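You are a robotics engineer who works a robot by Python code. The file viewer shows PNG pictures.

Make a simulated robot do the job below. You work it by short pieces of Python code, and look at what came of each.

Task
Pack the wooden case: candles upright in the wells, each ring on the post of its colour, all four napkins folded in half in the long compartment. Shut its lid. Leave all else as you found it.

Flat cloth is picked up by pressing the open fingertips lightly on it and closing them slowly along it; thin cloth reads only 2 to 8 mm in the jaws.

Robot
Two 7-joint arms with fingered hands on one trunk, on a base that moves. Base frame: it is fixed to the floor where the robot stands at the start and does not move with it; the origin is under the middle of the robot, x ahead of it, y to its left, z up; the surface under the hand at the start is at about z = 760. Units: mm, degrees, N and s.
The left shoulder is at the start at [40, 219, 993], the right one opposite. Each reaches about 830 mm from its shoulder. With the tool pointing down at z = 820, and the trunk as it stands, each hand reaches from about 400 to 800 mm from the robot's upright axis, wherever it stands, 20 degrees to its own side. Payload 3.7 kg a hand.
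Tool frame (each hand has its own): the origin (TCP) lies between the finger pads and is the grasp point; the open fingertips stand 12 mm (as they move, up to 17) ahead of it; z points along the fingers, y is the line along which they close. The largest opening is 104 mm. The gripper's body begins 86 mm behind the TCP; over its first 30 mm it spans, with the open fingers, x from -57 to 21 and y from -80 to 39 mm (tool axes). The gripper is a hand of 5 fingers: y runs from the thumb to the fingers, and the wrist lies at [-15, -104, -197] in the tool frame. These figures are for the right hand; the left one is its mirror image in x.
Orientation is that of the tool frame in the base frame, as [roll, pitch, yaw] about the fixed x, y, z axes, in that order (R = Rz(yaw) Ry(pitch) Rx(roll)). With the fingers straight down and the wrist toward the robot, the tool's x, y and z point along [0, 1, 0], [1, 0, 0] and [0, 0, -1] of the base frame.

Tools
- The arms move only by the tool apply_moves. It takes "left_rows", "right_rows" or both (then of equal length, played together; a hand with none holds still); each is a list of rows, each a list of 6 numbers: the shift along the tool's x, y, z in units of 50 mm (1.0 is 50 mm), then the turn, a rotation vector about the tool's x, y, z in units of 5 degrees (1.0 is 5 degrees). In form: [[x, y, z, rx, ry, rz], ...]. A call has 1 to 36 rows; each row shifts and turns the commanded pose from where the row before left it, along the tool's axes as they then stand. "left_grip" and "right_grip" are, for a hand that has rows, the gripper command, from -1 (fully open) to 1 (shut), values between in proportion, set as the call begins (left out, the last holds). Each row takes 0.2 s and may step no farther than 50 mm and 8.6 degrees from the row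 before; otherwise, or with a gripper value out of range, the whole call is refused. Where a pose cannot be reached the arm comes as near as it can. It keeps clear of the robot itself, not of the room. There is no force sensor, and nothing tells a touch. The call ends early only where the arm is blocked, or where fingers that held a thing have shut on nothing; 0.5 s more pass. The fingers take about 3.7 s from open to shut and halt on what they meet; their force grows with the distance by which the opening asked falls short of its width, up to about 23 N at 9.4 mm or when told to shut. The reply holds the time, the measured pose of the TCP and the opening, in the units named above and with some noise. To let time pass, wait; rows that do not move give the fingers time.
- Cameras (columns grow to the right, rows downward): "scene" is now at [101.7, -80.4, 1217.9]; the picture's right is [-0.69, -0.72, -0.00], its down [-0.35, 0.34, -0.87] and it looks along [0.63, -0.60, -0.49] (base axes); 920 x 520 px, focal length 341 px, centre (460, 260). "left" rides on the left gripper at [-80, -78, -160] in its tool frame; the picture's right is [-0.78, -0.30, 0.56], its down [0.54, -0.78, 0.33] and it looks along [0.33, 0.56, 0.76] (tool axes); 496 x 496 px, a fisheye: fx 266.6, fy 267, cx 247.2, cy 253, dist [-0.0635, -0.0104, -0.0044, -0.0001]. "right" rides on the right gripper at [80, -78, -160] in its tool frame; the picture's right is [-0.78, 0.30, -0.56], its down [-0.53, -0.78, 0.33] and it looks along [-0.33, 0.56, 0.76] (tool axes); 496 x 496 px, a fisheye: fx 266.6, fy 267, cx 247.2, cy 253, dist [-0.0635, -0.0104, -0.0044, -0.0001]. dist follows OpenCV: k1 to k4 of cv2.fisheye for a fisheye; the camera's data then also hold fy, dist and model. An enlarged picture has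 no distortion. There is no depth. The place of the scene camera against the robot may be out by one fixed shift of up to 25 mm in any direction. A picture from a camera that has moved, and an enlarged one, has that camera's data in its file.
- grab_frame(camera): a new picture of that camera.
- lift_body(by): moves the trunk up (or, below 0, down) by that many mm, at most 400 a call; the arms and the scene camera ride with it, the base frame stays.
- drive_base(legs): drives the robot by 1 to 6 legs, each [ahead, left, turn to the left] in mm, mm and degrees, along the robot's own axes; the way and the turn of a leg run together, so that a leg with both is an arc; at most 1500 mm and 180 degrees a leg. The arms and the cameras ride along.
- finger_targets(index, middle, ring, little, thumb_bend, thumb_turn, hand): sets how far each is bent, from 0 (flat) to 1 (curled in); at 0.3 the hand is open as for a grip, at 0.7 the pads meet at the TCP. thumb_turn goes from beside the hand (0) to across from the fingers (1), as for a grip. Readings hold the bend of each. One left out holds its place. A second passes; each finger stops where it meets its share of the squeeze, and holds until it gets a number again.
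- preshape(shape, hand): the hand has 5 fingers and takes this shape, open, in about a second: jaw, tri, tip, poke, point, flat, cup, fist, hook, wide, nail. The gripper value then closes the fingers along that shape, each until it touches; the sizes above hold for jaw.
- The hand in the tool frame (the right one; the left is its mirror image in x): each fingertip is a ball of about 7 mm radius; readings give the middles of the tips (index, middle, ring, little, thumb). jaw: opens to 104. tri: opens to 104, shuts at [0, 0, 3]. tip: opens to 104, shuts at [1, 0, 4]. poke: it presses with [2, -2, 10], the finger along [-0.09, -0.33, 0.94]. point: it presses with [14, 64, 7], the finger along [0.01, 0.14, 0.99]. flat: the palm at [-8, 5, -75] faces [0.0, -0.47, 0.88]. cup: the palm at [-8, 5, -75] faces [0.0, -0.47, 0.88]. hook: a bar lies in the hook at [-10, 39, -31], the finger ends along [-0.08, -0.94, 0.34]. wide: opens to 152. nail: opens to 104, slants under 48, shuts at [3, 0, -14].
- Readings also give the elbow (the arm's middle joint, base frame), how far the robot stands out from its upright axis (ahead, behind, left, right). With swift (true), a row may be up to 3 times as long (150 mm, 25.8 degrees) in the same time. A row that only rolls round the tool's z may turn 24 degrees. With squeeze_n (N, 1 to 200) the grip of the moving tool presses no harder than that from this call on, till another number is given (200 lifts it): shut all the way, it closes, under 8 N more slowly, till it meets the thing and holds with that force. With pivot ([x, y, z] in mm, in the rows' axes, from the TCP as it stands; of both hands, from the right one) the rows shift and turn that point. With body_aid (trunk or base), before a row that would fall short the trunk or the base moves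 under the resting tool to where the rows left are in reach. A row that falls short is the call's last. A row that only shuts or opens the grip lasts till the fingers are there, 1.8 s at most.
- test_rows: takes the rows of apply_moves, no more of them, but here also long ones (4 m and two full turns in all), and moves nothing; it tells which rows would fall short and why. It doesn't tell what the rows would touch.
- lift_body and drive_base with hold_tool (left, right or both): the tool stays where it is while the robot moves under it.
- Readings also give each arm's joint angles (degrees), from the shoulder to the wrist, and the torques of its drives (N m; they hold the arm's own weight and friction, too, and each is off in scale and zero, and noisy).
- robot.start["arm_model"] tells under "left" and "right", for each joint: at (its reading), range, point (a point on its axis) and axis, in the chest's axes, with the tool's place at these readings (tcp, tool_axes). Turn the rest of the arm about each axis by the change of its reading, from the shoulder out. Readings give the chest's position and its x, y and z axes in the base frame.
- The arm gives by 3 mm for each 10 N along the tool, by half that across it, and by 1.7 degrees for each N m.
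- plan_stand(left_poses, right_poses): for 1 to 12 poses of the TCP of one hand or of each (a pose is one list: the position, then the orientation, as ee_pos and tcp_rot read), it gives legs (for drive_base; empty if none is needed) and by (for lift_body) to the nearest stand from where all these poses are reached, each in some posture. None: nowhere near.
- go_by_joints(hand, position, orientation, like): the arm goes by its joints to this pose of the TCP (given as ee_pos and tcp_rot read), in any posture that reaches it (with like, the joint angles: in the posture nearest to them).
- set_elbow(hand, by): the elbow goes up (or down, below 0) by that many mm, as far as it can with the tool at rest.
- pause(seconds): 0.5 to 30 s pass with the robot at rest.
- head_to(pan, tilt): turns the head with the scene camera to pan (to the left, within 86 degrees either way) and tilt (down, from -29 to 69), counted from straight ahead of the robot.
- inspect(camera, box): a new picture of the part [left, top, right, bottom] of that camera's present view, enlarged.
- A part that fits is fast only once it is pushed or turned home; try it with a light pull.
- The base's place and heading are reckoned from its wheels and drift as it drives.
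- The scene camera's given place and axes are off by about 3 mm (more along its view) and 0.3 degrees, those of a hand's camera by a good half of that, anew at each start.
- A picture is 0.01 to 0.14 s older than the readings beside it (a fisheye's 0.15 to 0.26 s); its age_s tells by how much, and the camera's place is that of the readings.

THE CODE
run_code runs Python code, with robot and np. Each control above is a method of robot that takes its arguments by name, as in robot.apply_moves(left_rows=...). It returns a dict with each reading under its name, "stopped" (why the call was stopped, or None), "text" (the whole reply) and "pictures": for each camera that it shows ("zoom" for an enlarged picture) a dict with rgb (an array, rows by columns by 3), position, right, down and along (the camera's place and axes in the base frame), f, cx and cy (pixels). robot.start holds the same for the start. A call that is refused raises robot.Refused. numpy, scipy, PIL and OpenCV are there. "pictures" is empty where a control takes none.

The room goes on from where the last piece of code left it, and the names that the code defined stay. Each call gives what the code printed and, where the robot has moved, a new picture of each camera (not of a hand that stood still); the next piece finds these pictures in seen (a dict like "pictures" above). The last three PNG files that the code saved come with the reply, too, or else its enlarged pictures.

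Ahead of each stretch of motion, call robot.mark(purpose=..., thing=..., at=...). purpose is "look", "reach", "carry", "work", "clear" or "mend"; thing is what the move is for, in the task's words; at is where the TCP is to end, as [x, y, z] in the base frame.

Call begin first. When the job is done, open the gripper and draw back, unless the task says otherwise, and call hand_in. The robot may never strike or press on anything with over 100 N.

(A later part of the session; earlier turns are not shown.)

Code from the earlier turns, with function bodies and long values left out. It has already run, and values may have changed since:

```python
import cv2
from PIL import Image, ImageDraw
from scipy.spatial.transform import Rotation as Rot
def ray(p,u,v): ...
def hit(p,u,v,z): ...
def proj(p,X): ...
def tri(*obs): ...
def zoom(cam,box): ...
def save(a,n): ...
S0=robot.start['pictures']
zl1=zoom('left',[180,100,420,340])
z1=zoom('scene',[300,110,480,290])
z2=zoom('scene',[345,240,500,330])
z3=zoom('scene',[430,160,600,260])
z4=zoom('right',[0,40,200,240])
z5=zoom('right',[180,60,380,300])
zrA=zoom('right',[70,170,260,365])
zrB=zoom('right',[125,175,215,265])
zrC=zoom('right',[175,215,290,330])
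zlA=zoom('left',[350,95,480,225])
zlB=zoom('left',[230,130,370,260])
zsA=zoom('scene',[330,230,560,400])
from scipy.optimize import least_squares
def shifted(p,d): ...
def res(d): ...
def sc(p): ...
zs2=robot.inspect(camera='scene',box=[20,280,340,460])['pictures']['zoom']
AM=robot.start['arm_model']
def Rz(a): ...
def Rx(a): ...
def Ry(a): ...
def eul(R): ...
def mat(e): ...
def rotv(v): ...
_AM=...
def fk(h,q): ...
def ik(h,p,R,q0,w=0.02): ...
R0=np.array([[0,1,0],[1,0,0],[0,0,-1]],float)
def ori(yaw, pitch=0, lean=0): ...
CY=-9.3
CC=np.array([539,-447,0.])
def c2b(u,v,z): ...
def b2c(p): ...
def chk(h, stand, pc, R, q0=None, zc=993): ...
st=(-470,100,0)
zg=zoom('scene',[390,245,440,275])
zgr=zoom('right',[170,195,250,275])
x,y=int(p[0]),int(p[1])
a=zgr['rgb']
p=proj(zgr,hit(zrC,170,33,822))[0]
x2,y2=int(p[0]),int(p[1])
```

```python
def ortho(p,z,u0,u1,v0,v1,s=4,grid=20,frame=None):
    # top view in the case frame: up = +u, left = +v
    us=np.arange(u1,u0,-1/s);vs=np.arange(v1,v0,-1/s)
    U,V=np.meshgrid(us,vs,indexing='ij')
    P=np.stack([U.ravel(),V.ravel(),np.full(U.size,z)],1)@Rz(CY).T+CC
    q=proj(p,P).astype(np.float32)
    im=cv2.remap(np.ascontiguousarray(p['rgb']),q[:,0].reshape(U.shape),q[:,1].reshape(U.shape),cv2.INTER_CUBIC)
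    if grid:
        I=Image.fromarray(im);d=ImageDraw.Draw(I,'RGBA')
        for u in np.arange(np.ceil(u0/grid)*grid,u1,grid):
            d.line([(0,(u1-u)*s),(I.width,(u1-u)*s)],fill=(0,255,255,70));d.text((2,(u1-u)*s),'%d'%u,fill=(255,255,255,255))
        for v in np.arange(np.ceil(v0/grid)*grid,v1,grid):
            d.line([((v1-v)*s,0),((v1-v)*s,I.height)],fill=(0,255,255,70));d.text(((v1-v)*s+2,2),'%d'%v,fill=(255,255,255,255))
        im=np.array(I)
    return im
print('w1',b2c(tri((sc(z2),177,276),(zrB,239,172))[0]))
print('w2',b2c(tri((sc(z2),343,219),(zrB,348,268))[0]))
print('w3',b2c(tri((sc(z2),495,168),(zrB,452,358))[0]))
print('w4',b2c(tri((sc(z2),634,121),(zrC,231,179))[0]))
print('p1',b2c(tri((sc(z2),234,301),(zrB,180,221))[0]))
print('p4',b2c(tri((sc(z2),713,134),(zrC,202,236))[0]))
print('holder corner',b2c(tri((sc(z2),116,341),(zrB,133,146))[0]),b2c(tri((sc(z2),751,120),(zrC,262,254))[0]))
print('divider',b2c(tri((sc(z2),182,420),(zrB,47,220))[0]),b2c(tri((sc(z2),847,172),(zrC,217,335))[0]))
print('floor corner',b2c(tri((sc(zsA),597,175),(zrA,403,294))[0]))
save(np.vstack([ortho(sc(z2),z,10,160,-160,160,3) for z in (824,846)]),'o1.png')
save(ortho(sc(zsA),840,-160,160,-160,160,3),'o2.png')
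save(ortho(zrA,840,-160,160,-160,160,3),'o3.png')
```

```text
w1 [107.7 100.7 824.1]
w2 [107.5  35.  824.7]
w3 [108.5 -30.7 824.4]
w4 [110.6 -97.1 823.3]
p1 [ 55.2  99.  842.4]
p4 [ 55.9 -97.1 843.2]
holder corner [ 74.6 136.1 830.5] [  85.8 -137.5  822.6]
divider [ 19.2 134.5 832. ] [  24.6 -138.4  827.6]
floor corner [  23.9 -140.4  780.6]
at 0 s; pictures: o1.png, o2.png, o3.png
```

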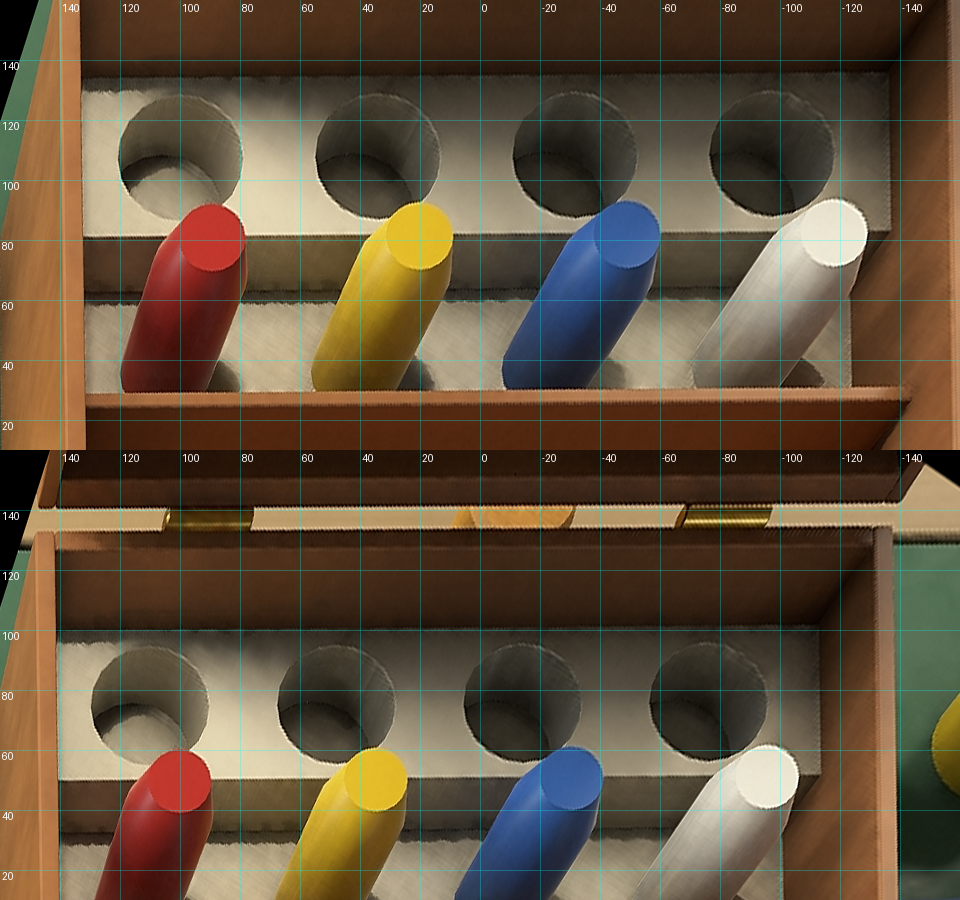

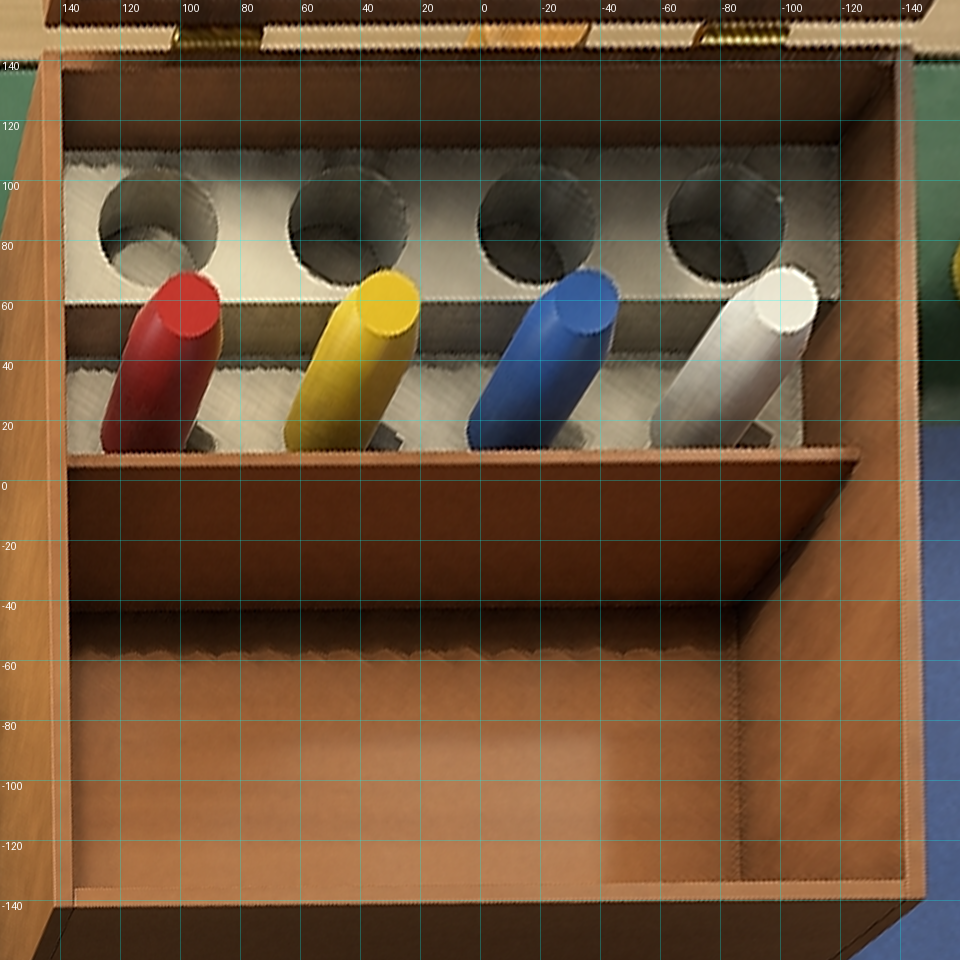

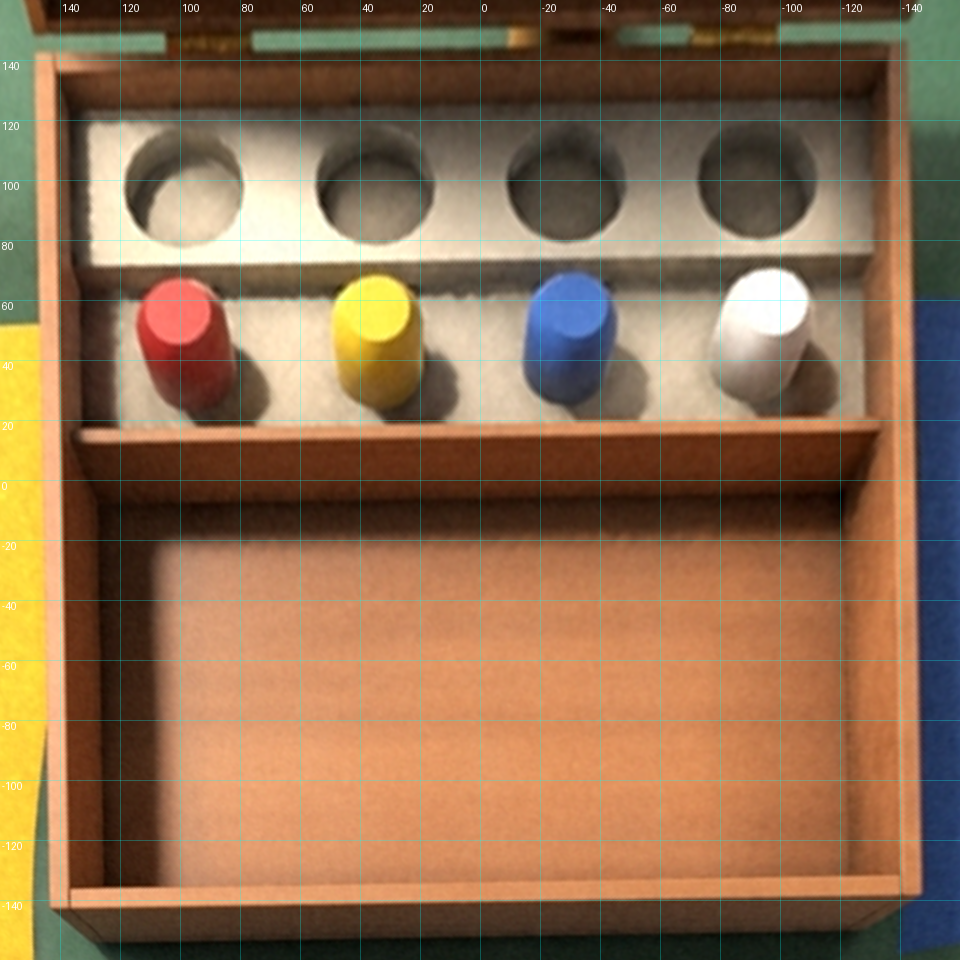

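```python
P=sc(S0['scene'])
print('leg foot',b2c(hit(P,608,428,0)),b2c(hit(P,613,426,0)))
print('edge',b2c(hit(P,689,258,776)),b2c(hit(P,230,516,776)),b2c(hit(P,480,372,776)))
for z in(200,300,400,500): print(z,b2c(hit(P,619,397,z)),b2c(hit(P,470,519,z)),b2c(hit(P,638,340,z)),b2c(hit(P,445,470,z)))
ST={'r':robot.start}
def upd(r):
    ST['r']=r
    if r.get('stopped'): print('STOPPED',r['stopped'])
    return r
def pose(h):
    r=ST['r'];return np.array(r[h+'_ee_pos'],float),mat(r[h+'_tcp_rot'])
def posec(h):
    p,R=pose(h);return b2c(p),Rz(-CY)@R
def W(pc,Rc): return c2b(*pc),Rz(CY)@Rc
def slerp(A,B,t): return A@rotv(Rot.from_matrix(A.T@B).as_rotvec()*t)
def dense(wps,blend=60):
    # wps: (p,R,speed in mm per row toward this point[,blend]); corners rounded
    out=[(wps[0][0],wps[0][1],wps[1][2],0.0)]
    n=len(wps)-1
    def at(i,t): return wps[i][0]+(wps[i+1][0]-wps[i][0])*t,slerp(wps[i][1],wps[i+1][1],t)
    L=[max(np.linalg.norm(wps[i+1][0]-wps[i][0]),1e-6) for i in range(n)]
    b=[0]+[min(wps[i][3] if len(wps[i])>3 else blend,.5*L[i-1],.5*L[i]) for i in range(1,n)]+[0]
    for i in range(n):
        t0=b[i]/L[i];t1=1-b[i+1]/L[i]
        for t in np.linspace(t0,t1,25)[1:]: out.append((*at(i,t),wps[i+1][2],i+t))
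        if i<n-1 and b[i+1]>0:
            t2=b[i+1]/L[i+1]
            for s in np.linspace(0,1,17)[1:]:
                A=at(i,t1+(1-t1)*s);B=at(i+1,t2*s)
                out.append((A[0]+(B[0]-A[0])*s,slerp(A[1],B[1],s),wps[i+1][2]*(1-s)+wps[i+2][2]*s,i+t1+(1-t1+t2)*s))
    return out
def timing(D,wmax=7.0):
    T=[0]
    for a,b in zip(D[:-1],D[1:]):
        T.append(T[-1]+max(np.linalg.norm(b[0]-a[0])/b[2],np.degrees(np.linalg.norm(Rot.from_matrix(a[1].T@b[1]).as_rotvec()))/wmax,1e-6))
    return np.array(T)
def ease(n,ra=1.5):
    t=np.linspace(0,n,n*20+1);v=np.minimum(1,np.minimum(t,n-t)/min(ra,n/2)+.05);s=np.r_[0,np.cumsum((v[1:]+v[:-1])/2)];return (s/s[-1])[::20]
def sample(D,T,n):
    out=[]
    for s in ease(n)*T[-1]:
        i=min(max(np.searchsorted(T,s)-1,0),len(D)-2);t=np.clip((s-T[i])/(T[i+1]-T[i]),0,1)
        out.append((D[i][0]+(D[i+1][0]-D[i][0])*t,slerp(D[i][1],D[i+1][1],t)))
    return out
def torows(S):
    return [list(map(float,np.r_[a[1].T@(b[0]-a[0])/50,np.degrees(Rot.from_matrix(a[1].T@b[1]).as_rotvec())/5])) for a,b in zip(S[:-1],S[1:])]
CMD={}
def start_pose(h):
    p,R=pose(h)
    if h in CMD and np.linalg.norm(CMD[h][0]-p)<15 and ST.get('usecmd',True): return CMD[h]
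    return p,R
def plan(nmin=1,**hands):
    # hands: left=[(pc,Rc,speed[,blend]),...] in the case frame
    DD={}
    for h,w in hands.items():
        wps=[(*start_pose(h),0)]+[(*W(x[0],x[1]),*x[2:]) for x in w]
        D=dense(wps);DD[h]=(D,timing(D))
    n=max(nmin,max(int(np.ceil(T[-1]+1.5)) for D,T in DD.values()))
    return {h:sample(D,T,n) for h,(D,T) in DD.items()}
def show(r=None):
    r=r or ST['r']
    for h in('left','right'):
        p,R=posec(h);print(h,p,'z',R[:,2].round(2).tolist(),'w',r[h+'_width'],'q',np.round(r[h+'_joint angles']).tolist(),'el',b2c(r[h+'_elbow']).round())
    print('t',r['t'],'base',b2c([*r['robot x, y, heading'][:2],0])[:2],round(r['robot x, y, heading'][2]-CY,1),'chest z',r['chest position'][2])
def test(S):
    r=robot.test_rows(**{h+'_rows':torows(s) for h,s in S.items()});print(len(next(iter(S.values())))-1,'rows:',r['text'][:600]);return r
def run(S,wait=0,**kw):
    rows={h+'_rows':torows(s)+[[0.]*6]*wait for h,s in S.items()}
    r=upd(robot.apply_moves(**rows,**kw))
    for h,s in S.items():
        if r.get('stopped'): CMD.pop(h,None)
        else: CMD[h]=s[-1]
        e=pose(h)[0]-s[-1][0]
        print(h,'err',Rz(-CY)@e,'ang',round(np.degrees(np.linalg.norm(Rot.from_matrix(pose(h)[1].T@s[-1][1]).as_rotvec())),1))
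    return r
def gv(w): return float(np.clip(1-2*w/104,-1,1))
def mark(purpose,thing,pc): robot.mark(purpose=purpose,thing=thing,at=[round(float(x),1) for x in c2b(*pc)])
def leg_to(u,v,hd):
    x,y,h=ST['r']['robot x, y, heading'];d=Rz(-h)@(c2b(u,v,0)-np.array([x,y,0]));th=hd+CY-h
    a=Rz(-th/2)@d/np.sinc(np.radians(th)/2/np.pi)
    return [float(a[0]),float(a[1]),float(th)]
print(leg_to(-465,90,0));show()
```

```text
leg foot [-112.7 -662.4    0. ] [-118.6 -686.     0. ]
edge [-165.3 -674.4  776. ] [-170.5  389.5  776. ] [-162.9   26.7  776. ]
200 [-121.6 -644.8  200. ] [-128.3   13.4  200. ] [   6.6 -974.9  200. ] [ 13.4   1.1 200. ]
300 [-156.7 -553.8  300. ] [-162.8   39.8  300. ] [ -41.2 -851.5  300. ] [-35.   28.7 300. ]
400 [-191.9 -462.8  400. ] [-197.3   66.3  400. ] [ -88.9 -728.1  400. ] [-83.4  56.4 400. ]
500 [-227.1 -371.8  500. ] [-231.8   92.7  500. ] [-136.6 -604.8  500. ] [-131.8   84.   500. ]
[111.95297894636542, -274.7608526803445, -9.4]
left [-245.7  351.6 1150.7] z [-0.0, 0.0, -1.0] w 103.8 q [149.0, 7.0, -89.0, 82.0, -69.0, 96.0, -104.0] el [-441.  620. 1265.]
right [-152.2  -43.1 1169.4] z [0.01, 0.0, -1.0] w 103.8 q [158.0, 65.0, -105.0, 74.0, 98.0, -106.0, 8.0] el [-422. -121. 1132.]
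t 0.0 base [-598.9  354.4] 9.4 chest z 992.7
at 0 s; pictures: none, as the robot has not moved
```

```python
mark('reach','candles',(-110,30,1150))
upd(robot.drive_base(legs=[leg_to(-465,90,0)]))
upd(robot.head_to(pan=0,tilt=33))
show()
```

```text
left [-117.1   23.2 1150.8] z [0.0, 0.0, -1.0] w 103.8 q [149.0, 7.0, -89.0, 82.0, -69.0, 96.0, -104.0] el [-263.  321. 1265.]
right [ -92.5 -380.9 1169.4] z [0.01, -0.0, -1.0] w 103.8 q [158.0, 65.0, -105.0, 74.0, 98.0, -106.0, 8.0] el [-371. -411. 1132.]
t 4.2 base [-468.6   86.5] -0.5 chest z 992.3
at 4 s; pictures: scene, right, left
```

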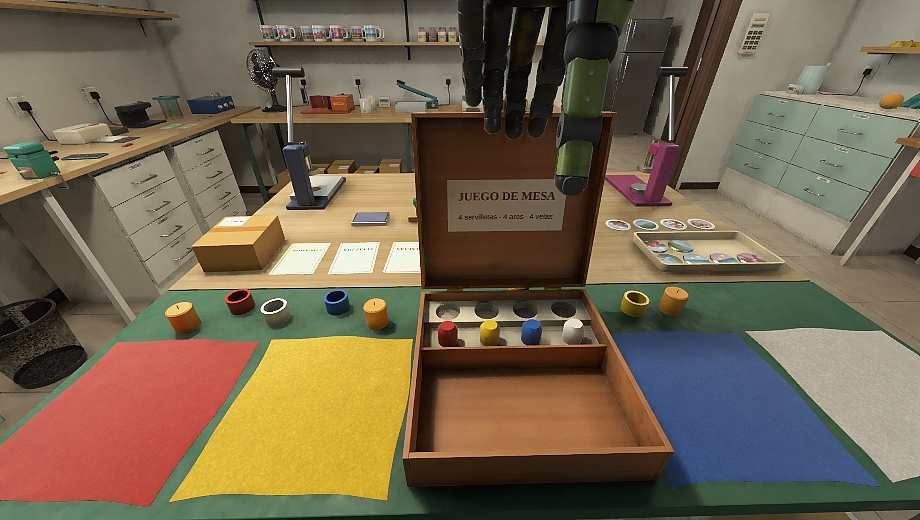

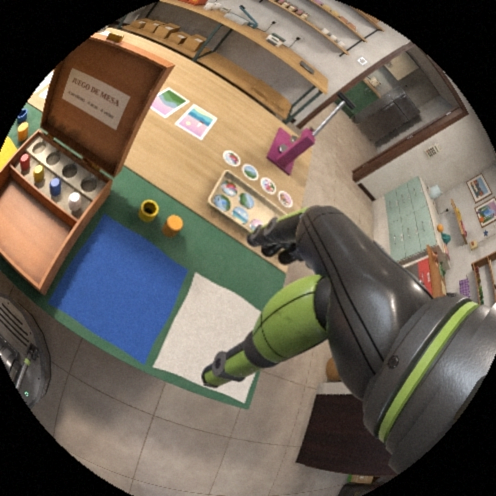

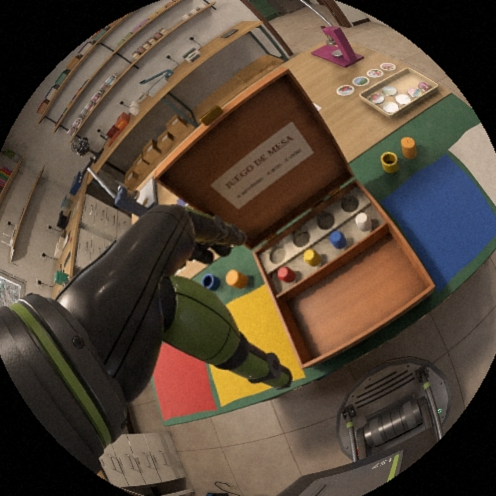

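```python
S1=dict(seen)
print({k:v for k,v in S1['scene'].items() if k!='rgb'})
s1a=zoom('scene',[415,275,610,385])
s1b=zoom('scene',[155,255,400,365])
s1c=zoom('scene',[590,255,740,340])
```

```text
{'position': array([ 217.7, -310.2, 1210.9]), 'right': array([-0.2, -1. , -0. ]), 'down': array([-0.5,  0.1, -0.8]), 'along': array([ 0.8, -0.1, -0.5]), 'f': 340.8, 'cx': 460.0, 'cy': 260.0, 'age_s': 0.119}
at 4 s; pictures: 031_zoom.png, 032_zoom.png, 033_zoom.png
```

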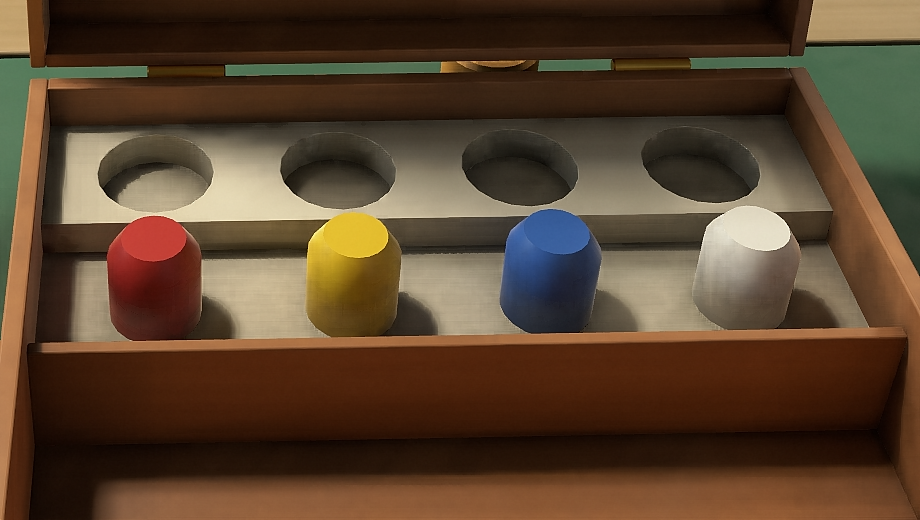

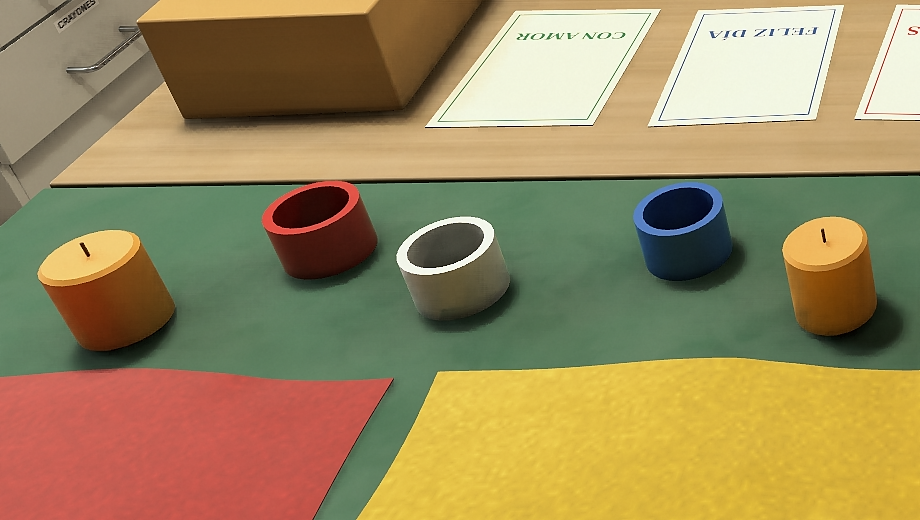

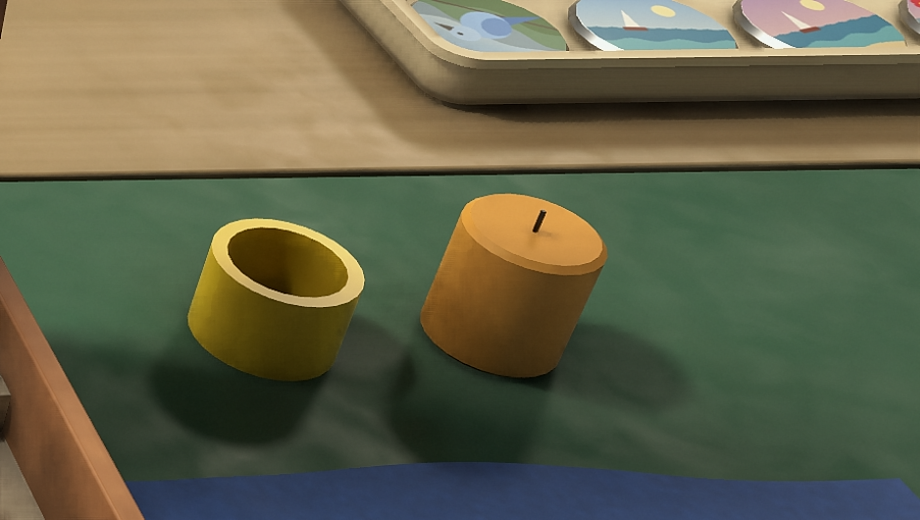

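```python
l1a=zoom('left',[255,180,395,310])
r1a=zoom('right',[120,180,205,265])
r1b=zoom('right',[10,125,125,240])
```

```text
at 4 s; pictures: 034_zoom.png, 035_zoom.png, 036_zoom.png
```

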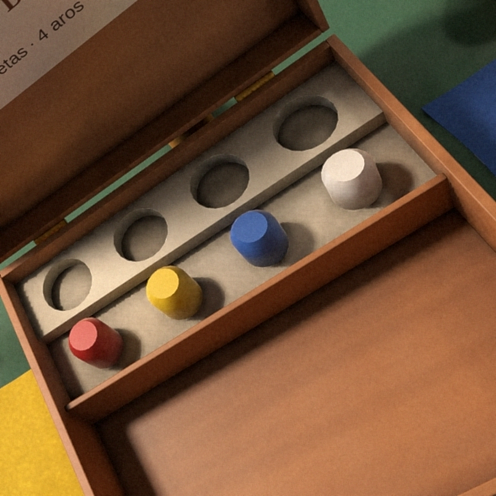

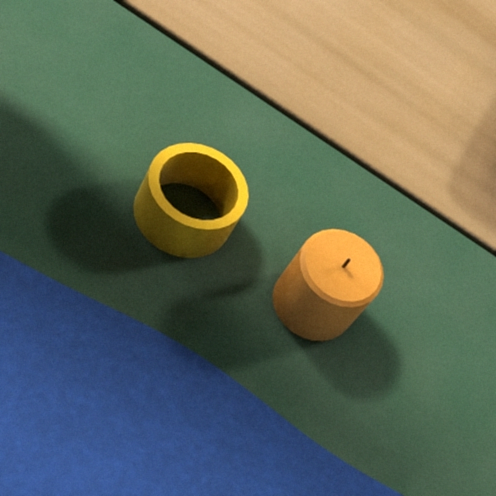

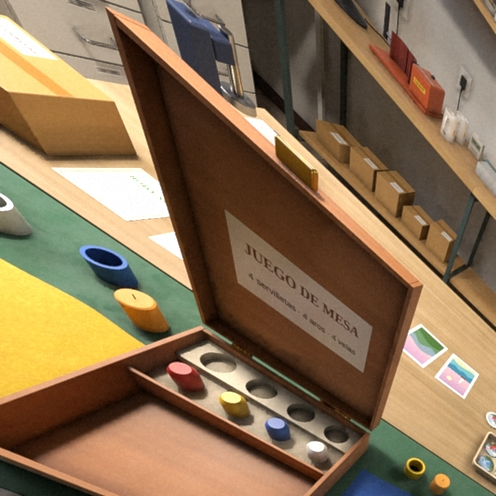

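```python
O={}
def add(name,p,cam,stand,u,v): O.setdefault(name,[]).append((p,cam,stand,u,v))
def addm(p,cam,stand,**pts):
    for k,(u,v) in pts.items(): add(k,p,cam,stand,u,v)
addm(z2,'s',0,p1=(234,301),p2=(409,239),p3=(568,184),p4=(713,134),w1=(177,276),w2=(343,219),w3=(495,168),w4=(634,121),yr=(848,19))
addm(zsA,'s',0,FR=(773,212),BL=(154,153),BR=(508,45),FL=(353,417),c2=(35,227))
addm(zs2,'s',0,c1=(119,305),rr=(324,207),wr=(494,183),br=(682,98),yBL=(540,267),rBR=(501,285))
addm(z3,'s',0,c3=(436,378),bBR=(626,452))
addm(zrB,'r',0,p1=(180,221),p2=(297,322),p3=(411,418),w1=(239,172),w2=(348,268),w3=(452,358),BL=(216,46))
addm(zrC,'r',0,p4=(202,236),w4=(231,179),yr=(428,287),BR=(329,180))
addm(zrA,'r',0,FR=(353,423),FL=(73,230),c2=(220,13))
addm(z4,'r',0,c1=(250,295),rr=(306,323),wr=(326,356),br=(374,387),yBL=(312,380),rBR=(301,372))
addm(zlB,'l',0,c2=(360,158),br=(247,187),wr=(146,275),rr=(64,296),yBL=(189,335),rBR=(172,349))
addm(zl1,'l',0,p1=(385,160),p2=(449,126),FL=(436,296))
addm(s1a,'s',1,p1=(154,236),p2=(356,233),p3=(556,231),p4=(760,228),w1=(156,172),w2=(338,170),w3=(520,167),w4=(700,164),BL=(32,79),BR=(805,68))
addm(l1a,'l',1,p1=(86,333),p2=(166,282),p3=(251,227),p4=(343,165),w1=(68,285),w2=(141,235),w3=(220,182),w4=(306,125),BR=(334,35))
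addm(r1b,'r',1,p1=(180,369),p2=(231,398),p3=(276,424),p4=(317,447),w1=(217,362),w2=(262,389),w3=(301,412),w4=(337,435),c2=(134,297),br=(103,258))
addm(s1b,'s',1,c1=(87,255),rr=(311,207),wr=(446,245),br=(679,208),c2=(824,241),yBL=(438,372),rBR=(393,378))
addm(s1c,'s',1,yr=(288,263),c3=(535,231),bBR=(900,479))
addm(r1a,'r',1,yr=(198,186),c3=(343,266))
addm(S1['scene'],'s',1,FL=(403,459),FR=(674,453))
STN={0:np.array([5.2,-.5,0]),1:np.array([*ST['r']['robot x, y, heading'][:2],0])};HD={0:0.1,1:ST['r']['robot x, y, heading'][2]}
def corr(p,cam,stand,x):
    i={'s':0,'l':6,'r':12}[cam];d=x[i:i+3];w=np.radians(x[i+3:i+6])
    A=np.array([p['right'],p['down'],p['along']]).T;pos=np.array(p['position'],float)
    pos=pos+(Rz(HD[stand])@d if cam=='s' else A@d);A=A@rotv(w)
    if stand==0:
        Q=Rz(x[20]);pos=Q@(pos-STN[1])+STN[1]+np.array([x[18],x[19],0]);A=Q@A
    q=dict(p);q.update(position=pos,right=A[:,0],down=A[:,1],along=A[:,2]);return q
prior=np.r_[[15]*3,[.3]*3,[3]*3,[.35]*3,[3]*3,[.35]*3,8,8,.6]
def pts(x): return {k:tri(*[(corr(p,c,s,x),u,v) for p,c,s,u,v in o]) for k,o in O.items()}
def resb(x):
    out=[]
    for k,o in O.items():
        oo=[(corr(p,c,s,x),u,v) for p,c,s,u,v in o];X,_=tri(*oo)
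        for p,u,v in oo:
            Oo,D=ray(p,u,v);out+=list(((X-Oo)-D*((X-Oo)@D))/0.7)
    return np.r_[out,x/prior]
sb=least_squares(resb,np.zeros(21),loss='soft_l1');XB=sb.x
print(np.round(XB,2).tolist(),np.std(sb.fun))
PT={k:v[0] for k,v in pts(XB).items()}
for k,v in pts(XB).items(): print(k,b2c(v[0]),v[1])
```

```text
[11.55, -15.2, 0.0, -0.17, -0.16, -0.09, -0.02, 1.95, -0.79, 0.1, 0.25, -0.53, 0.47, -0.78, 0.8, -0.33, -0.2, -0.01, -0.24, -15.2, 0.03] 0.8956642758710882
p1 [ 53.   83.5 843.9] [0.1, 0.9, 1.2, 0.9, 1.0, 0.7]
p2 [ 53.2  18.2 844.3] [0.4, 1.5, 2.1, 1.0, 0.7, 0.6]
p3 [ 55.  -46.5 843.1] [0.5, 0.9, 0.5, 0.3, 1.2]
p4 [  57.  -112.4  842. ] [0.4, 1.1, 1.2, 1.5, 1.1]
w1 [105.8  85.2 825.4] [0.6, 0.2, 0.3, 0.2, 0.8]
w2 [107.9  19.7 823.9] [0.4, 0.6, 0.2, 0.2, 0.7]
w3 [109.  -45.6 823.8] [0.4, 0.7, 0.3, 0.5, 1.5]
w4 [ 110.7 -111.8  822. ] [0.7, 0.1, 0.6, 0.9, 0.9]
yr [ 160.8 -263.7  805.7] [0.8, 0.9, 0.3, 0.4]
FR [-138.6 -160.7  841.8] [0.7, 0.9, 0.7]
BL [138.4 130.6 842.5] [0.3, 0.2, 0.4]
BR [ 146.  -157.8  837.9] [0.7, 0.1, 0.4, 0.3]
FL [-141.6  125.2  844.5] [1.6, 2.5, 5.7, 2.0]
c2 [126.3 212.8 824. ] [0.3, 1.3, 0.6, 2.0, 0.6]
c1 [116.4 543.5 826.5] [0.8, 1.0, 0.2]
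rr [170.  477.3 811.5] [0.5, 1.1, 0.4, 1.1]
wr [140.1 397.2 811.6] [0.4, 0.9, 1.3, 0.9]
br [167.6 294.8 811. ] [0.2, 1.2, 2.4, 1.0, 0.9]
yBL [ 88.3 385.3 779.7] [0.9, 2.0, 1.1, 1.2]
rBR [ 81.5 402.8 783.5] [0.4, 1.3, 1.1, 0.3]
c3 [ 157.9 -332.8  819.6] [0.2, 0.1, 0.1]
bBR [  99.1 -421.8  774.7] [0.1, 0.1]
at 4 s; pictures: none, as the robot has not moved
```

```python
O['FL']=[o for o in O['FL'] if o[1]!='l']
groups=[['p1','p2','p3','p4'],['w1','w2','w3','w4'],['FL','FR','BL','BR'],['c1','c2','c3'],['rr','wr','br','yr'],['yBL','rBR','bBR']]
def resb(x):
    out=[];XX={}
    for k,o in O.items():
        oo=[(corr(p,c,s,x),u,v) for p,c,s,u,v in o];X,_=tri(*oo);XX[k]=X
        for p,u,v in oo:
            Oo,D=ray(p,u,v);out+=list(((X-Oo)-D*((X-Oo)@D))/0.7)
    for g in groups:
        z=np.array([XX[k][2] for k in g]);out+=list((z-z.mean())/0.8)
    return np.r_[out,x/prior]
sb=least_squares(resb,XB,loss='soft_l1');XB=sb.x
print(np.round(XB,2).tolist(),np.std(sb.fun))
PT={k:v[0] for k,v in pts(XB).items()}
CC=np.mean([PT[k] for k in('FL','FR','BL','BR')],0);CC[2]=0
d=(PT['p1']-PT['p4'])+(PT['w1']-PT['w4'])+(PT['BL']-PT['BR'])+(PT['FL']-PT['FR']);CY=float(np.degrees(np.arctan2(d[1],d[0]))-90)
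print(CC,CY)
for k,v in pts(XB).items(): print(k,b2c(v[0]),v[1])
def fix(p,cam):
    HD[2]=ST['r']['robot x, y, heading'][2];return corr(p,cam,2,XB)
def cyl(p,c,r,z0,z1,im=None,col=(0,255,255),s=1):
    t=np.linspace(0,2*np.pi,48)
    for z in {z0,z1}:
        q=proj(p,[c2b(c[0]+r*np.cos(a),c[1]+r*np.sin(a),z) for a in t])*s
        cv2.polylines(im,[np.round(q*8).astype(np.int32)],True,col,1,cv2.LINE_AA,3)
im=s1b['rgb'].copy();im2=s1c['rgb'].copy()
for k in('c1','c2','c3'):
    c=b2c(PT[k])
    cyl(fix(s1b,'s'),c,18.5,c[2]-45,c[2]-2,im);cyl(fix(s1c,'s'),c,18.5,c[2]-45,c[2]-2,im2)
for k in('rr','wr','br','yr'):
    c=b2c(PT[k])
    for P,I in((s1b,im),(s1c,im2)): cyl(fix(P,'s'),c,20,c[2]-32,c[2],I);cyl(fix(P,'s'),c,16,c[2],c[2],I)
save(im,'a.png');save(im2,'b.png');show()
```

```text
[1.42, -2.16, -7.07, 0.14, 0.16, -0.16, -0.84, 0.82, -0.06, -0.44, 0.1, -0.36, 0.85, 0.29, 0.48, -0.65, -0.04, 0.03, -0.36, -2.8, 0.0] 0.7116932488259132
[ 543.4 -456.2    0. ] -8.490249989237356
p1 [ 56.9 101.7 823.7] [0.3, 1.0, 0.6, 0.7, 1.3, 1.1]
p2 [ 56.   33.8 824.2] [0.3, 1.6, 1.3, 0.7, 1.3, 0.3]
p3 [ 56.1 -33.6 823.8] [0.4, 1.1, 0.3, 0.5, 1.0]
p4 [  56.7 -102.   823.3] [0.5, 1.3, 1.3, 1.7, 0.9]
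w1 [111.5 102.4 804.7] [0.6, 0.3, 0.4, 0.3, 0.8]
w2 [112.2  34.3 803.6] [0.2, 0.6, 0.1, 0.2, 0.6]
w3 [111.9 -33.6 804.1] [0.3, 0.7, 0.4, 0.4, 1.5]
w4 [ 112.1 -102.3  802.9] [0.6, 0.2, 0.6, 0.8, 1.0]
yr [ 160.2 -260.5  787.6] [0.9, 0.8, 0.4, 0.5]
FR [-147.5 -148.7  822.1] [0.7, 0.7, 1.0]
BL [146.9 149.1 821.9] [0.2, 0.3, 0.3]
BR [ 147.3 -150.2  820.3] [0.8, 0.2, 0.4, 0.7]
FL [-146.7  149.8  822.2] [0.3, 0.4, 0.3]
c2 [135.7 234.9 802.3] [0.1, 1.4, 0.6, 1.9, 0.5]
c1 [132.7 580.4 802.4] [0.5, 1.2, 0.7]
rr [187.1 510.1 787.4] [0.3, 0.8, 0.6, 0.5]
wr [154.2 426.9 788. ] [0.6, 0.7, 1.2, 0.4]
br [180.2 319.5 788.3] [0.2, 0.9, 2.2, 1.4, 0.4]
yBL [ 99.9 415.3 754.8] [0.8, 2.2, 1.1, 1.5]
rBR [ 93.3 433.7 758.6] [0.5, 1.4, 1.1, 0.1]
c3 [ 155.6 -331.8  802.7] [0.1, 0.0, 0.1]
bBR [  92.2 -422.2  757.1] [0.3, 0.3]
left [-122.4   33.3 1150.8] z [0.0, 0.0, -1.0] w 103.8 q [149.0, 7.0, -89.0, 82.0, -69.0, 96.0, -104.0] el [-264.  333. 1265.]
right [-103.5 -371.2 1169.4] z [0.01, -0.0, -1.0] w 103.8 q [158.0, 65.0, -105.0, 74.0, 98.0, -106.0, 8.0] el [-383. -398. 1132.]
t 4.2 base [-473.1  101.6] -1.3 chest z 992.3
at 4 s; pictures: a.png, b.png
```

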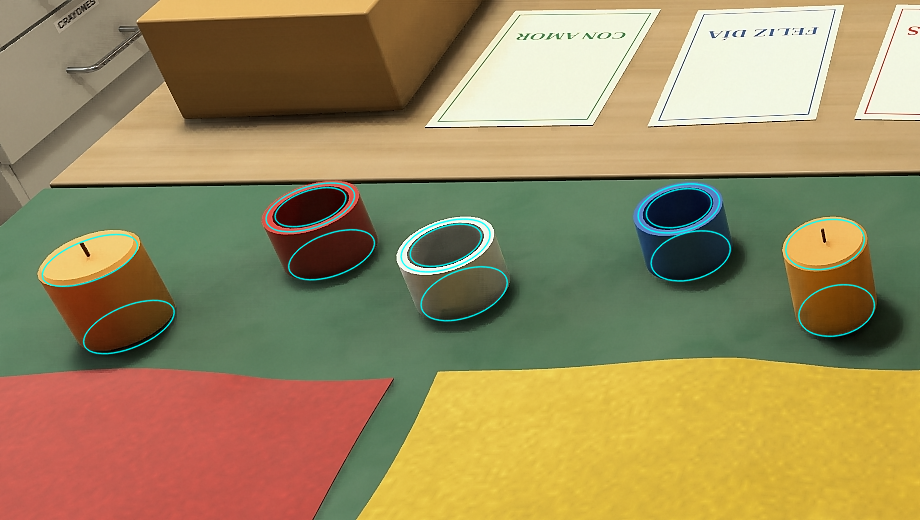

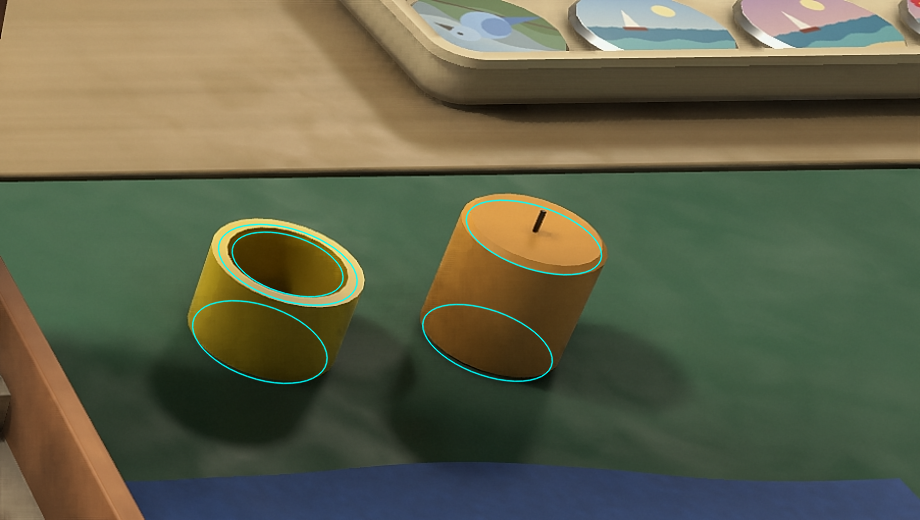

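```python
def tips(h):
    p,R=pose(h);return np.array(ST['r'][h+'_fingertips'])@R.T+p
def drawtips(P,im,h,col=(255,0,255)):
    for X in tips(h):
        q=proj(P,X)[0];r=7*P['f']/((X-P['position'])@P['along'])
        cv2.circle(im,(int(q[0]*8),int(q[1]*8)),int(r*8),col,1,cv2.LINE_AA,3)
zt=zoom('scene',[420,60,650,200]);im=np.clip(zt['rgb'].astype(float)*1.6,0,255).astype(np.uint8)
drawtips(fix(zt,'s'),im,'left');save(im,'a.png')
zt2=zoom('left',[170,190,330,410]);im=np.clip(zt2['rgb'].astype(float)*1.4,0,255).astype(np.uint8)
drawtips(zt2,im,'left');drawtips(fix(zt2,'l'),im,'left',(0,255,255));save(im,'b.png')
zt3=zoom('right',[170,190,330,410]);im=np.clip(zt3['rgb'].astype(float)*1.4,0,255).astype(np.uint8)
drawtips(zt3,im,'right');drawtips(fix(zt3,'r'),im,'right',(0,255,255));save(im,'c.png')
```

```text
at 4 s; pictures: a.png, b.png, c.png
```

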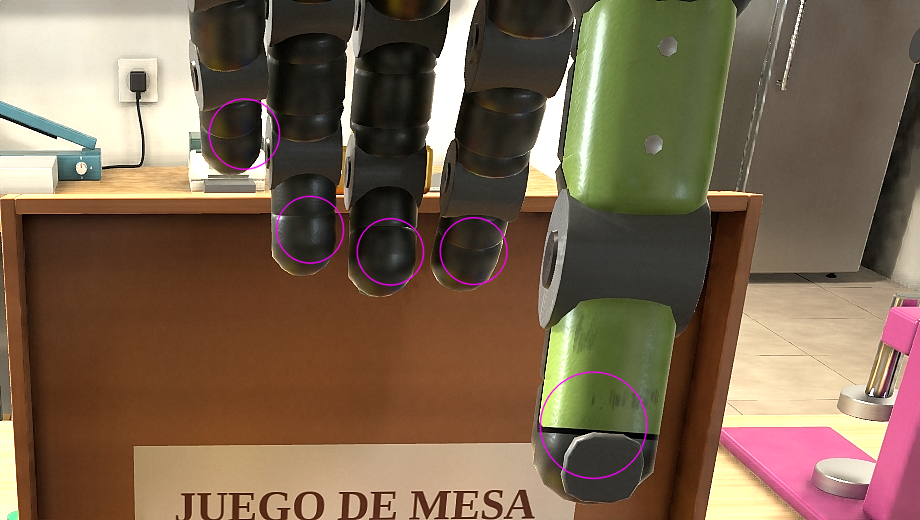

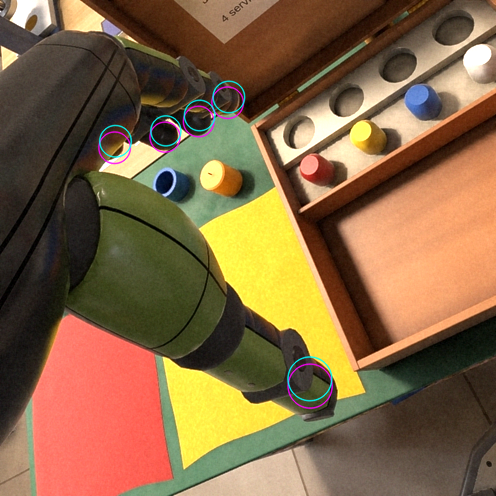

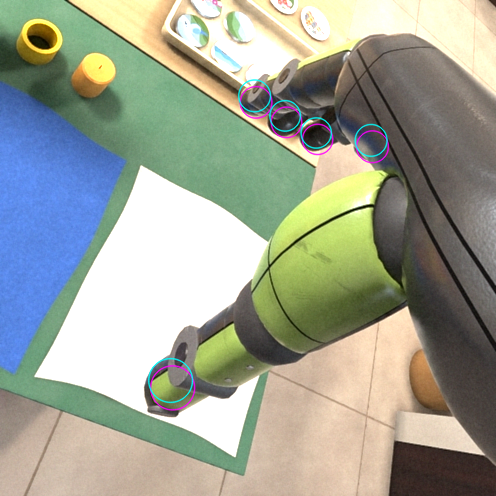

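```python
P=fix(s1a,'s');print('near edge of top',b2c(hit(P,497,68,802)),'sides',b2c(hit(P,441,68,800)),b2c(hit(P,538,66,800)))
P0=corr(z2,'s',0,XB);print('view0',b2c(hit(P0,380,112,802)),b2c(hit(P0,455,90,802)))
c4=np.array([205,-24,802.])
for nm,Pp,box in(('a',P,(400,30,580,110)),('b',P0,(330,55,510,135))):
    im=cv2.resize(Pp['rgb'],None,fx=5,fy=5,interpolation=cv2.INTER_CUBIC);Q=dict(Pp);Q['cx']+=.4;Q['cy']+=.4
    cyl(Q,c4,17.3,802,802,im,s=5);cyl(Q,c4,19.5,759,800,im,(255,0,255),s=5)
    save(im[box[1]*5:box[3]*5,box[0]*5:box[2]*5],nm+'.png')
f0=lambda p,c:corr(p,c,0,XB)
print('lid TL inner rim',b2c(tri((f0(z1,'s'),232,60),(fix(zt,'s'),2,198),(fix(r1b,'r'),107,8))[0]))
print('lid TL outer',b2c(tri((f0(z1,'s'),220,62),(f0(z5,'r'),150,130),(f0(zlA,'l'),50,233))[0]))
print('lid TR inner rim',b2c(tri((f0(z1,'s'),635,27),(fix(zt,'s'),762,196),(fix(r1b,'r'),413,290),(f0(z5,'r'),313,331))[0]))
print('lid TR outer',b2c(tri((fix(r1b,'r'),423,283),(f0(z5,'r'),319,326))[0]))
print('lid BL inner rim',b2c(tri((f0(z2,'s'),6,221),(fix(s1a,'s'),31,67),(f0(zrB,'r'),223,38))[0]))
print('lid BR inner rim',b2c(tri((f0(z2,'s'),675,17),(fix(s1a,'s'),805,54),(f0(zrC,'r'),335,171),(fix(l1a,'l'),322,31))[0]))
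print('tab',b2c(tri((f0(z1,'s'),419,17),(fix(r1b,'r'),275,136))[0]),b2c(tri((f0(z1,'s'),472,13),(fix(r1b,'r'),317,172))[0]))
```

```text
near edge of top [174.5 -36.6 802. ] sides [177.6 -14.4 800. ] [178.  -54.3 800. ]
view0 [183.2 -19.  802. ] [182.1 -55.1 802. ]
lid TL inner rim [ 190.   148.5 1115.1]
lid TL outer [ 216.   149.3 1110.8]
lid TR inner rim [ 187.  -149.2 1113.7]
lid TR outer [ 207.7 -152.8 1115.1]
lid BL inner rim [151.6 149.5 824. ]
lid BR inner rim [ 150.3 -148.   825.8]
tab [ 199.5   18.7 1130.8] [ 201.9  -21.7 1131.6]
at 4 s; pictures: a.png, b.png
```

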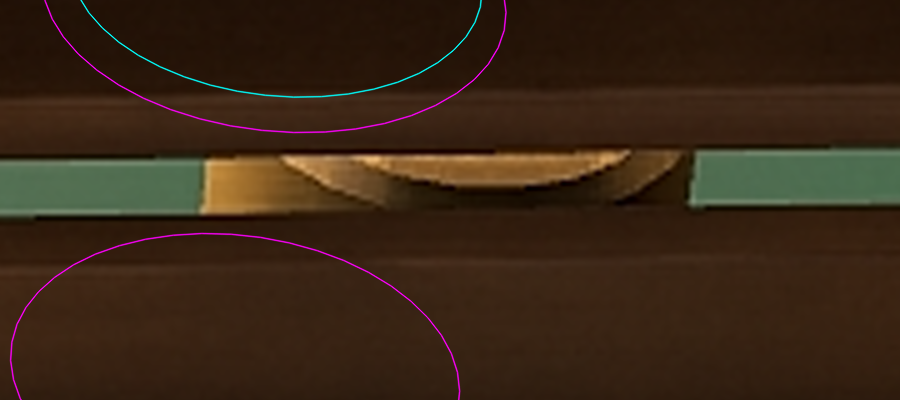

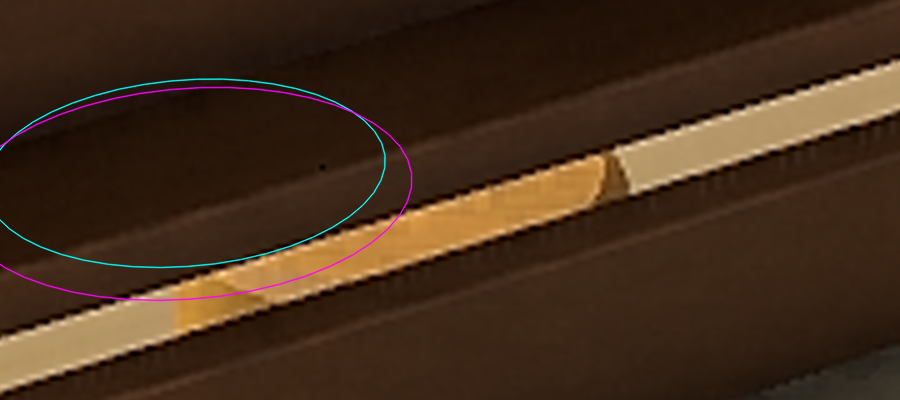

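```python
HINGE=np.array([150.,0,823])
def lidf(th):
    t=np.radians(th);return np.array([-np.cos(t),0,np.sin(t)]),np.array([0,1.,0]),np.array([np.sin(t),0,np.cos(t)])
def lidpose(th,r=255,v=120,n=12.5,beta=25,alpha=0):
    er,ev,en=lidf(th);b=np.radians(beta);a=np.radians(alpha)
    d=np.cos(a)*ev+np.sin(a)*er
    z=-np.cos(b)*d-np.sin(b)*en;y=np.cos(b)*en-np.sin(b)*d
    return HINGE+r*er+v*ev+n*en,np.array([np.cross(y,z),y,z]).T
for st in((-473,101,-1.3),(-440,101,-1.3),(-440,70,5)):
    print(st);q=[110,70,-120,86,-100,30,-150]
    for pc,R in [((133,580,790),ori(10,12)),((136,235,790),ori(-10,12)),((112,34,830),ori(-15,12))]+[lidpose(t,beta=20) for t in(97,70,45,18)]:
        o=chk('left',st,pc,R,q);q=o[0];print('  L',np.round(pc),o[0].round(),o[1],o[2].round(),o[3].round())
    q=[104,63,-115,80,74,-30,30]
    for pc,R in [((156,-332,790),ori(0,12)),((191,-39,790),ori(80,10,-8)),((191,-39,790),ori(70,10,0))]:
        o=chk('right',st,pc,R,q);q=o[0];print('  R',np.round(pc),o[0].round(),o[1],o[2].round(),o[3].round())
```

```text
(-473, 101, -1.3)
  L [133 580 790] [ 109.   69. -122.   82. -111.   34. -140.] 0.0 [-295.  608. 1024.] [-11. 570. 961.]
  L [136 235 790] [ 101.   39. -112.   98. -131.   48. -108.] 0.0 [-171.  503. 1037.] [ -2. 275. 961.]
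  L [112  34 830] [ 103.   11. -106.   87. -126.   59. -101.] 0.0 [-119.  357. 1058.] [ -22.   86. 1001.]
  L [ 193.  120. 1075.] [  83.   14.  -37.   35.  -61.   66. -149.] 0.0 [-116.  377.  973.] [ 161.  341. 1063.]
  L [  75.  120. 1067.] [  62.   27.  -30.   84.  -66.   51. -154.] 0.0 [-163.  450.  874.] [  51.  341. 1042.]
  L [ -21.  120. 1012.] [  37.    5.    1.  107.  -90.   73. -169.] 3.0 [-220.  343.  754.] [-35. 341. 982.]
  L [-89. 120. 914.] [  61.   58.  -77.  115. -161.  -34. -106.] 0.0 [-258.  576.  908.] [-84. 341. 880.]
  R [ 156 -332  790] [ 101.   60. -114.   75.   82.  -30.   23.] 0.0 [-272. -386. 1021.] [  13. -347.  961.]
  R [191 -39 790] [ 84.  20. -77.  33. 121. -69. -79.] 0.1 [-136. -212.  966.] [ 155. -172.  966.]
  R [191 -39 790] [ 84.  18. -78.  30. 121. -69. -68.] 0.0 [-134. -204.  968.] [ 158. -173.  966.]
(-440, 101, -1.3)
  L [133 580 790] [ 110.   75. -121.   90. -116.   37. -137.] 0.0 [-294.  622. 1016.] [-11. 570. 961.]
  L [136 235 790] [ 101.   43. -111.  107. -135.   53. -104.] 0.0 [-149.  518. 1034.] [ -2. 275. 961.]
  L [112  34 830] [ 103.   13. -104.   95. -128.   64.  -97.] 0.0 [ -87.  366. 1057.] [ -22.   86. 1001.]
  L [ 193.  120. 1075.] [  76.   19.  -35.   54.  -65.   61. -139.] 0.0 [-95. 408. 936.] [ 161.  341. 1063.]
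  L [  75.  120. 1067.] [  58.   29.  -28.   93.  -70.   49. -147.] 0.0 [-144.  462.  859.] [  51.  341. 1042.]
  L [ -21.  120. 1012.] [  36.   25.  -14.  115.  -76.   51. -169.] 0.0 [-208.  447.  769.] [-33. 341. 980.]
  L [-89. 120. 914.] [  62.   62.  -81.  122. -155.  -32. -114.] 0.0 [-239.  588.  917.] [-84. 341. 880.]
  R [ 156 -332  790] [ 104.   66. -116.   85.   75.  -32.   29.] 0.0 [-269. -403. 1021.] [  13. -347.  961.]
  R [191 -39 790] [ 82.  29. -78.  53. 119. -63. -69.] 0.0 [-124. -262.  959.] [ 155. -172.  966.]
  R [191 -39 790] [ 83.  29. -80.  52. 120. -62. -59.] 0.0 [-122. -259.  962.] [ 158. -173.  966.]
(-440, 70, 5)
  L [133 580 790] [ 107.   64. -122.   80. -105.   31. -147.] 0.0 [-296.  585. 1028.] [-11. 570. 961.]
  L [136 235 790] [ 101.   38. -110.  101. -131.   47. -110.] 0.0 [-179.  498. 1034.] [ -2. 275. 961.]
  L [112  34 830] [ 103.   10. -104.   93. -127.   60. -101.] 0.0 [-115.  358. 1058.] [ -22.   86. 1001.]
  L [ 193.  120. 1075.] [  81.   11.  -36.   40.  -62.   67. -147.] 0.0 [-113.  370.  962.] [ 161.  341. 1063.]
  L [  75.  120. 1067.] [  61.   23.  -28.   85.  -67.   54. -153.] 0.0 [-164.  432.  864.] [  51.  341. 1042.]
  L [ -21.  120. 1012.] [  37.   -1.    3.  108.  -89.   80. -169.] 1.0 [-214.  307.  751.] [-33. 341. 981.]
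  L [-89. 120. 914.] [  66.   57.  -83.  116. -161.  -38. -105.] 0.0 [-271.  564.  918.] [-84. 341. 880.]
  R [ 156 -332  790] [ 106.   76. -115.   94.   65.  -36.   38.] 0.0 [-262. -437. 1012.] [  13. -347.  961.]
  R [191 -39 790] [ 81.  38. -78.  64. 116. -58. -61.] 0.0 [-108. -301.  956.] [ 155. -172.  966.]
  R [191 -39 790] [ 82.  38. -79.  63. 116. -58. -50.] 0.0 [-107. -299.  960.] [ 158. -173.  966.]
at 4 s; pictures: none, as the robot has not moved
```

```python
OBJ={k:b2c(v) for k,v in PT.items()}
c=OBJ['c2'];Rg=ori(-10,12)
pre=np.array([c[0]-5,c[1],850.])
mark('reach','candle',pre)
upd(robot.preshape(shape='tri',hand='left'))
print(ST['r']['left_fingertips'],ST['r']['left_bend'])
S=plan(left=[((30,215,960),Rg,40,120),(pre,Rg,25)])
test(S)
```

```text
[[-7.8, 58.2, 2.6], [8.9, 59.6, 3.9], [24.0, -7.1, -53.2], [37.3, -8.4, -56.4], [0.4, -58.7, 1.9]] [0.31, 0.3, 0.94, 0.93, 0.3, 0.97]
15 rows: every row is in reach
left fingertips at the last pose, as now bent (base frame): [[760.0, -268.0, 860.0], [766.0, -252.0, 859.0], [699.0, -213.0, 901.0], [700.0, -201.0, 903.0], [653.0, -224.0, 836.0]]
at 5 s; pictures: scene
```

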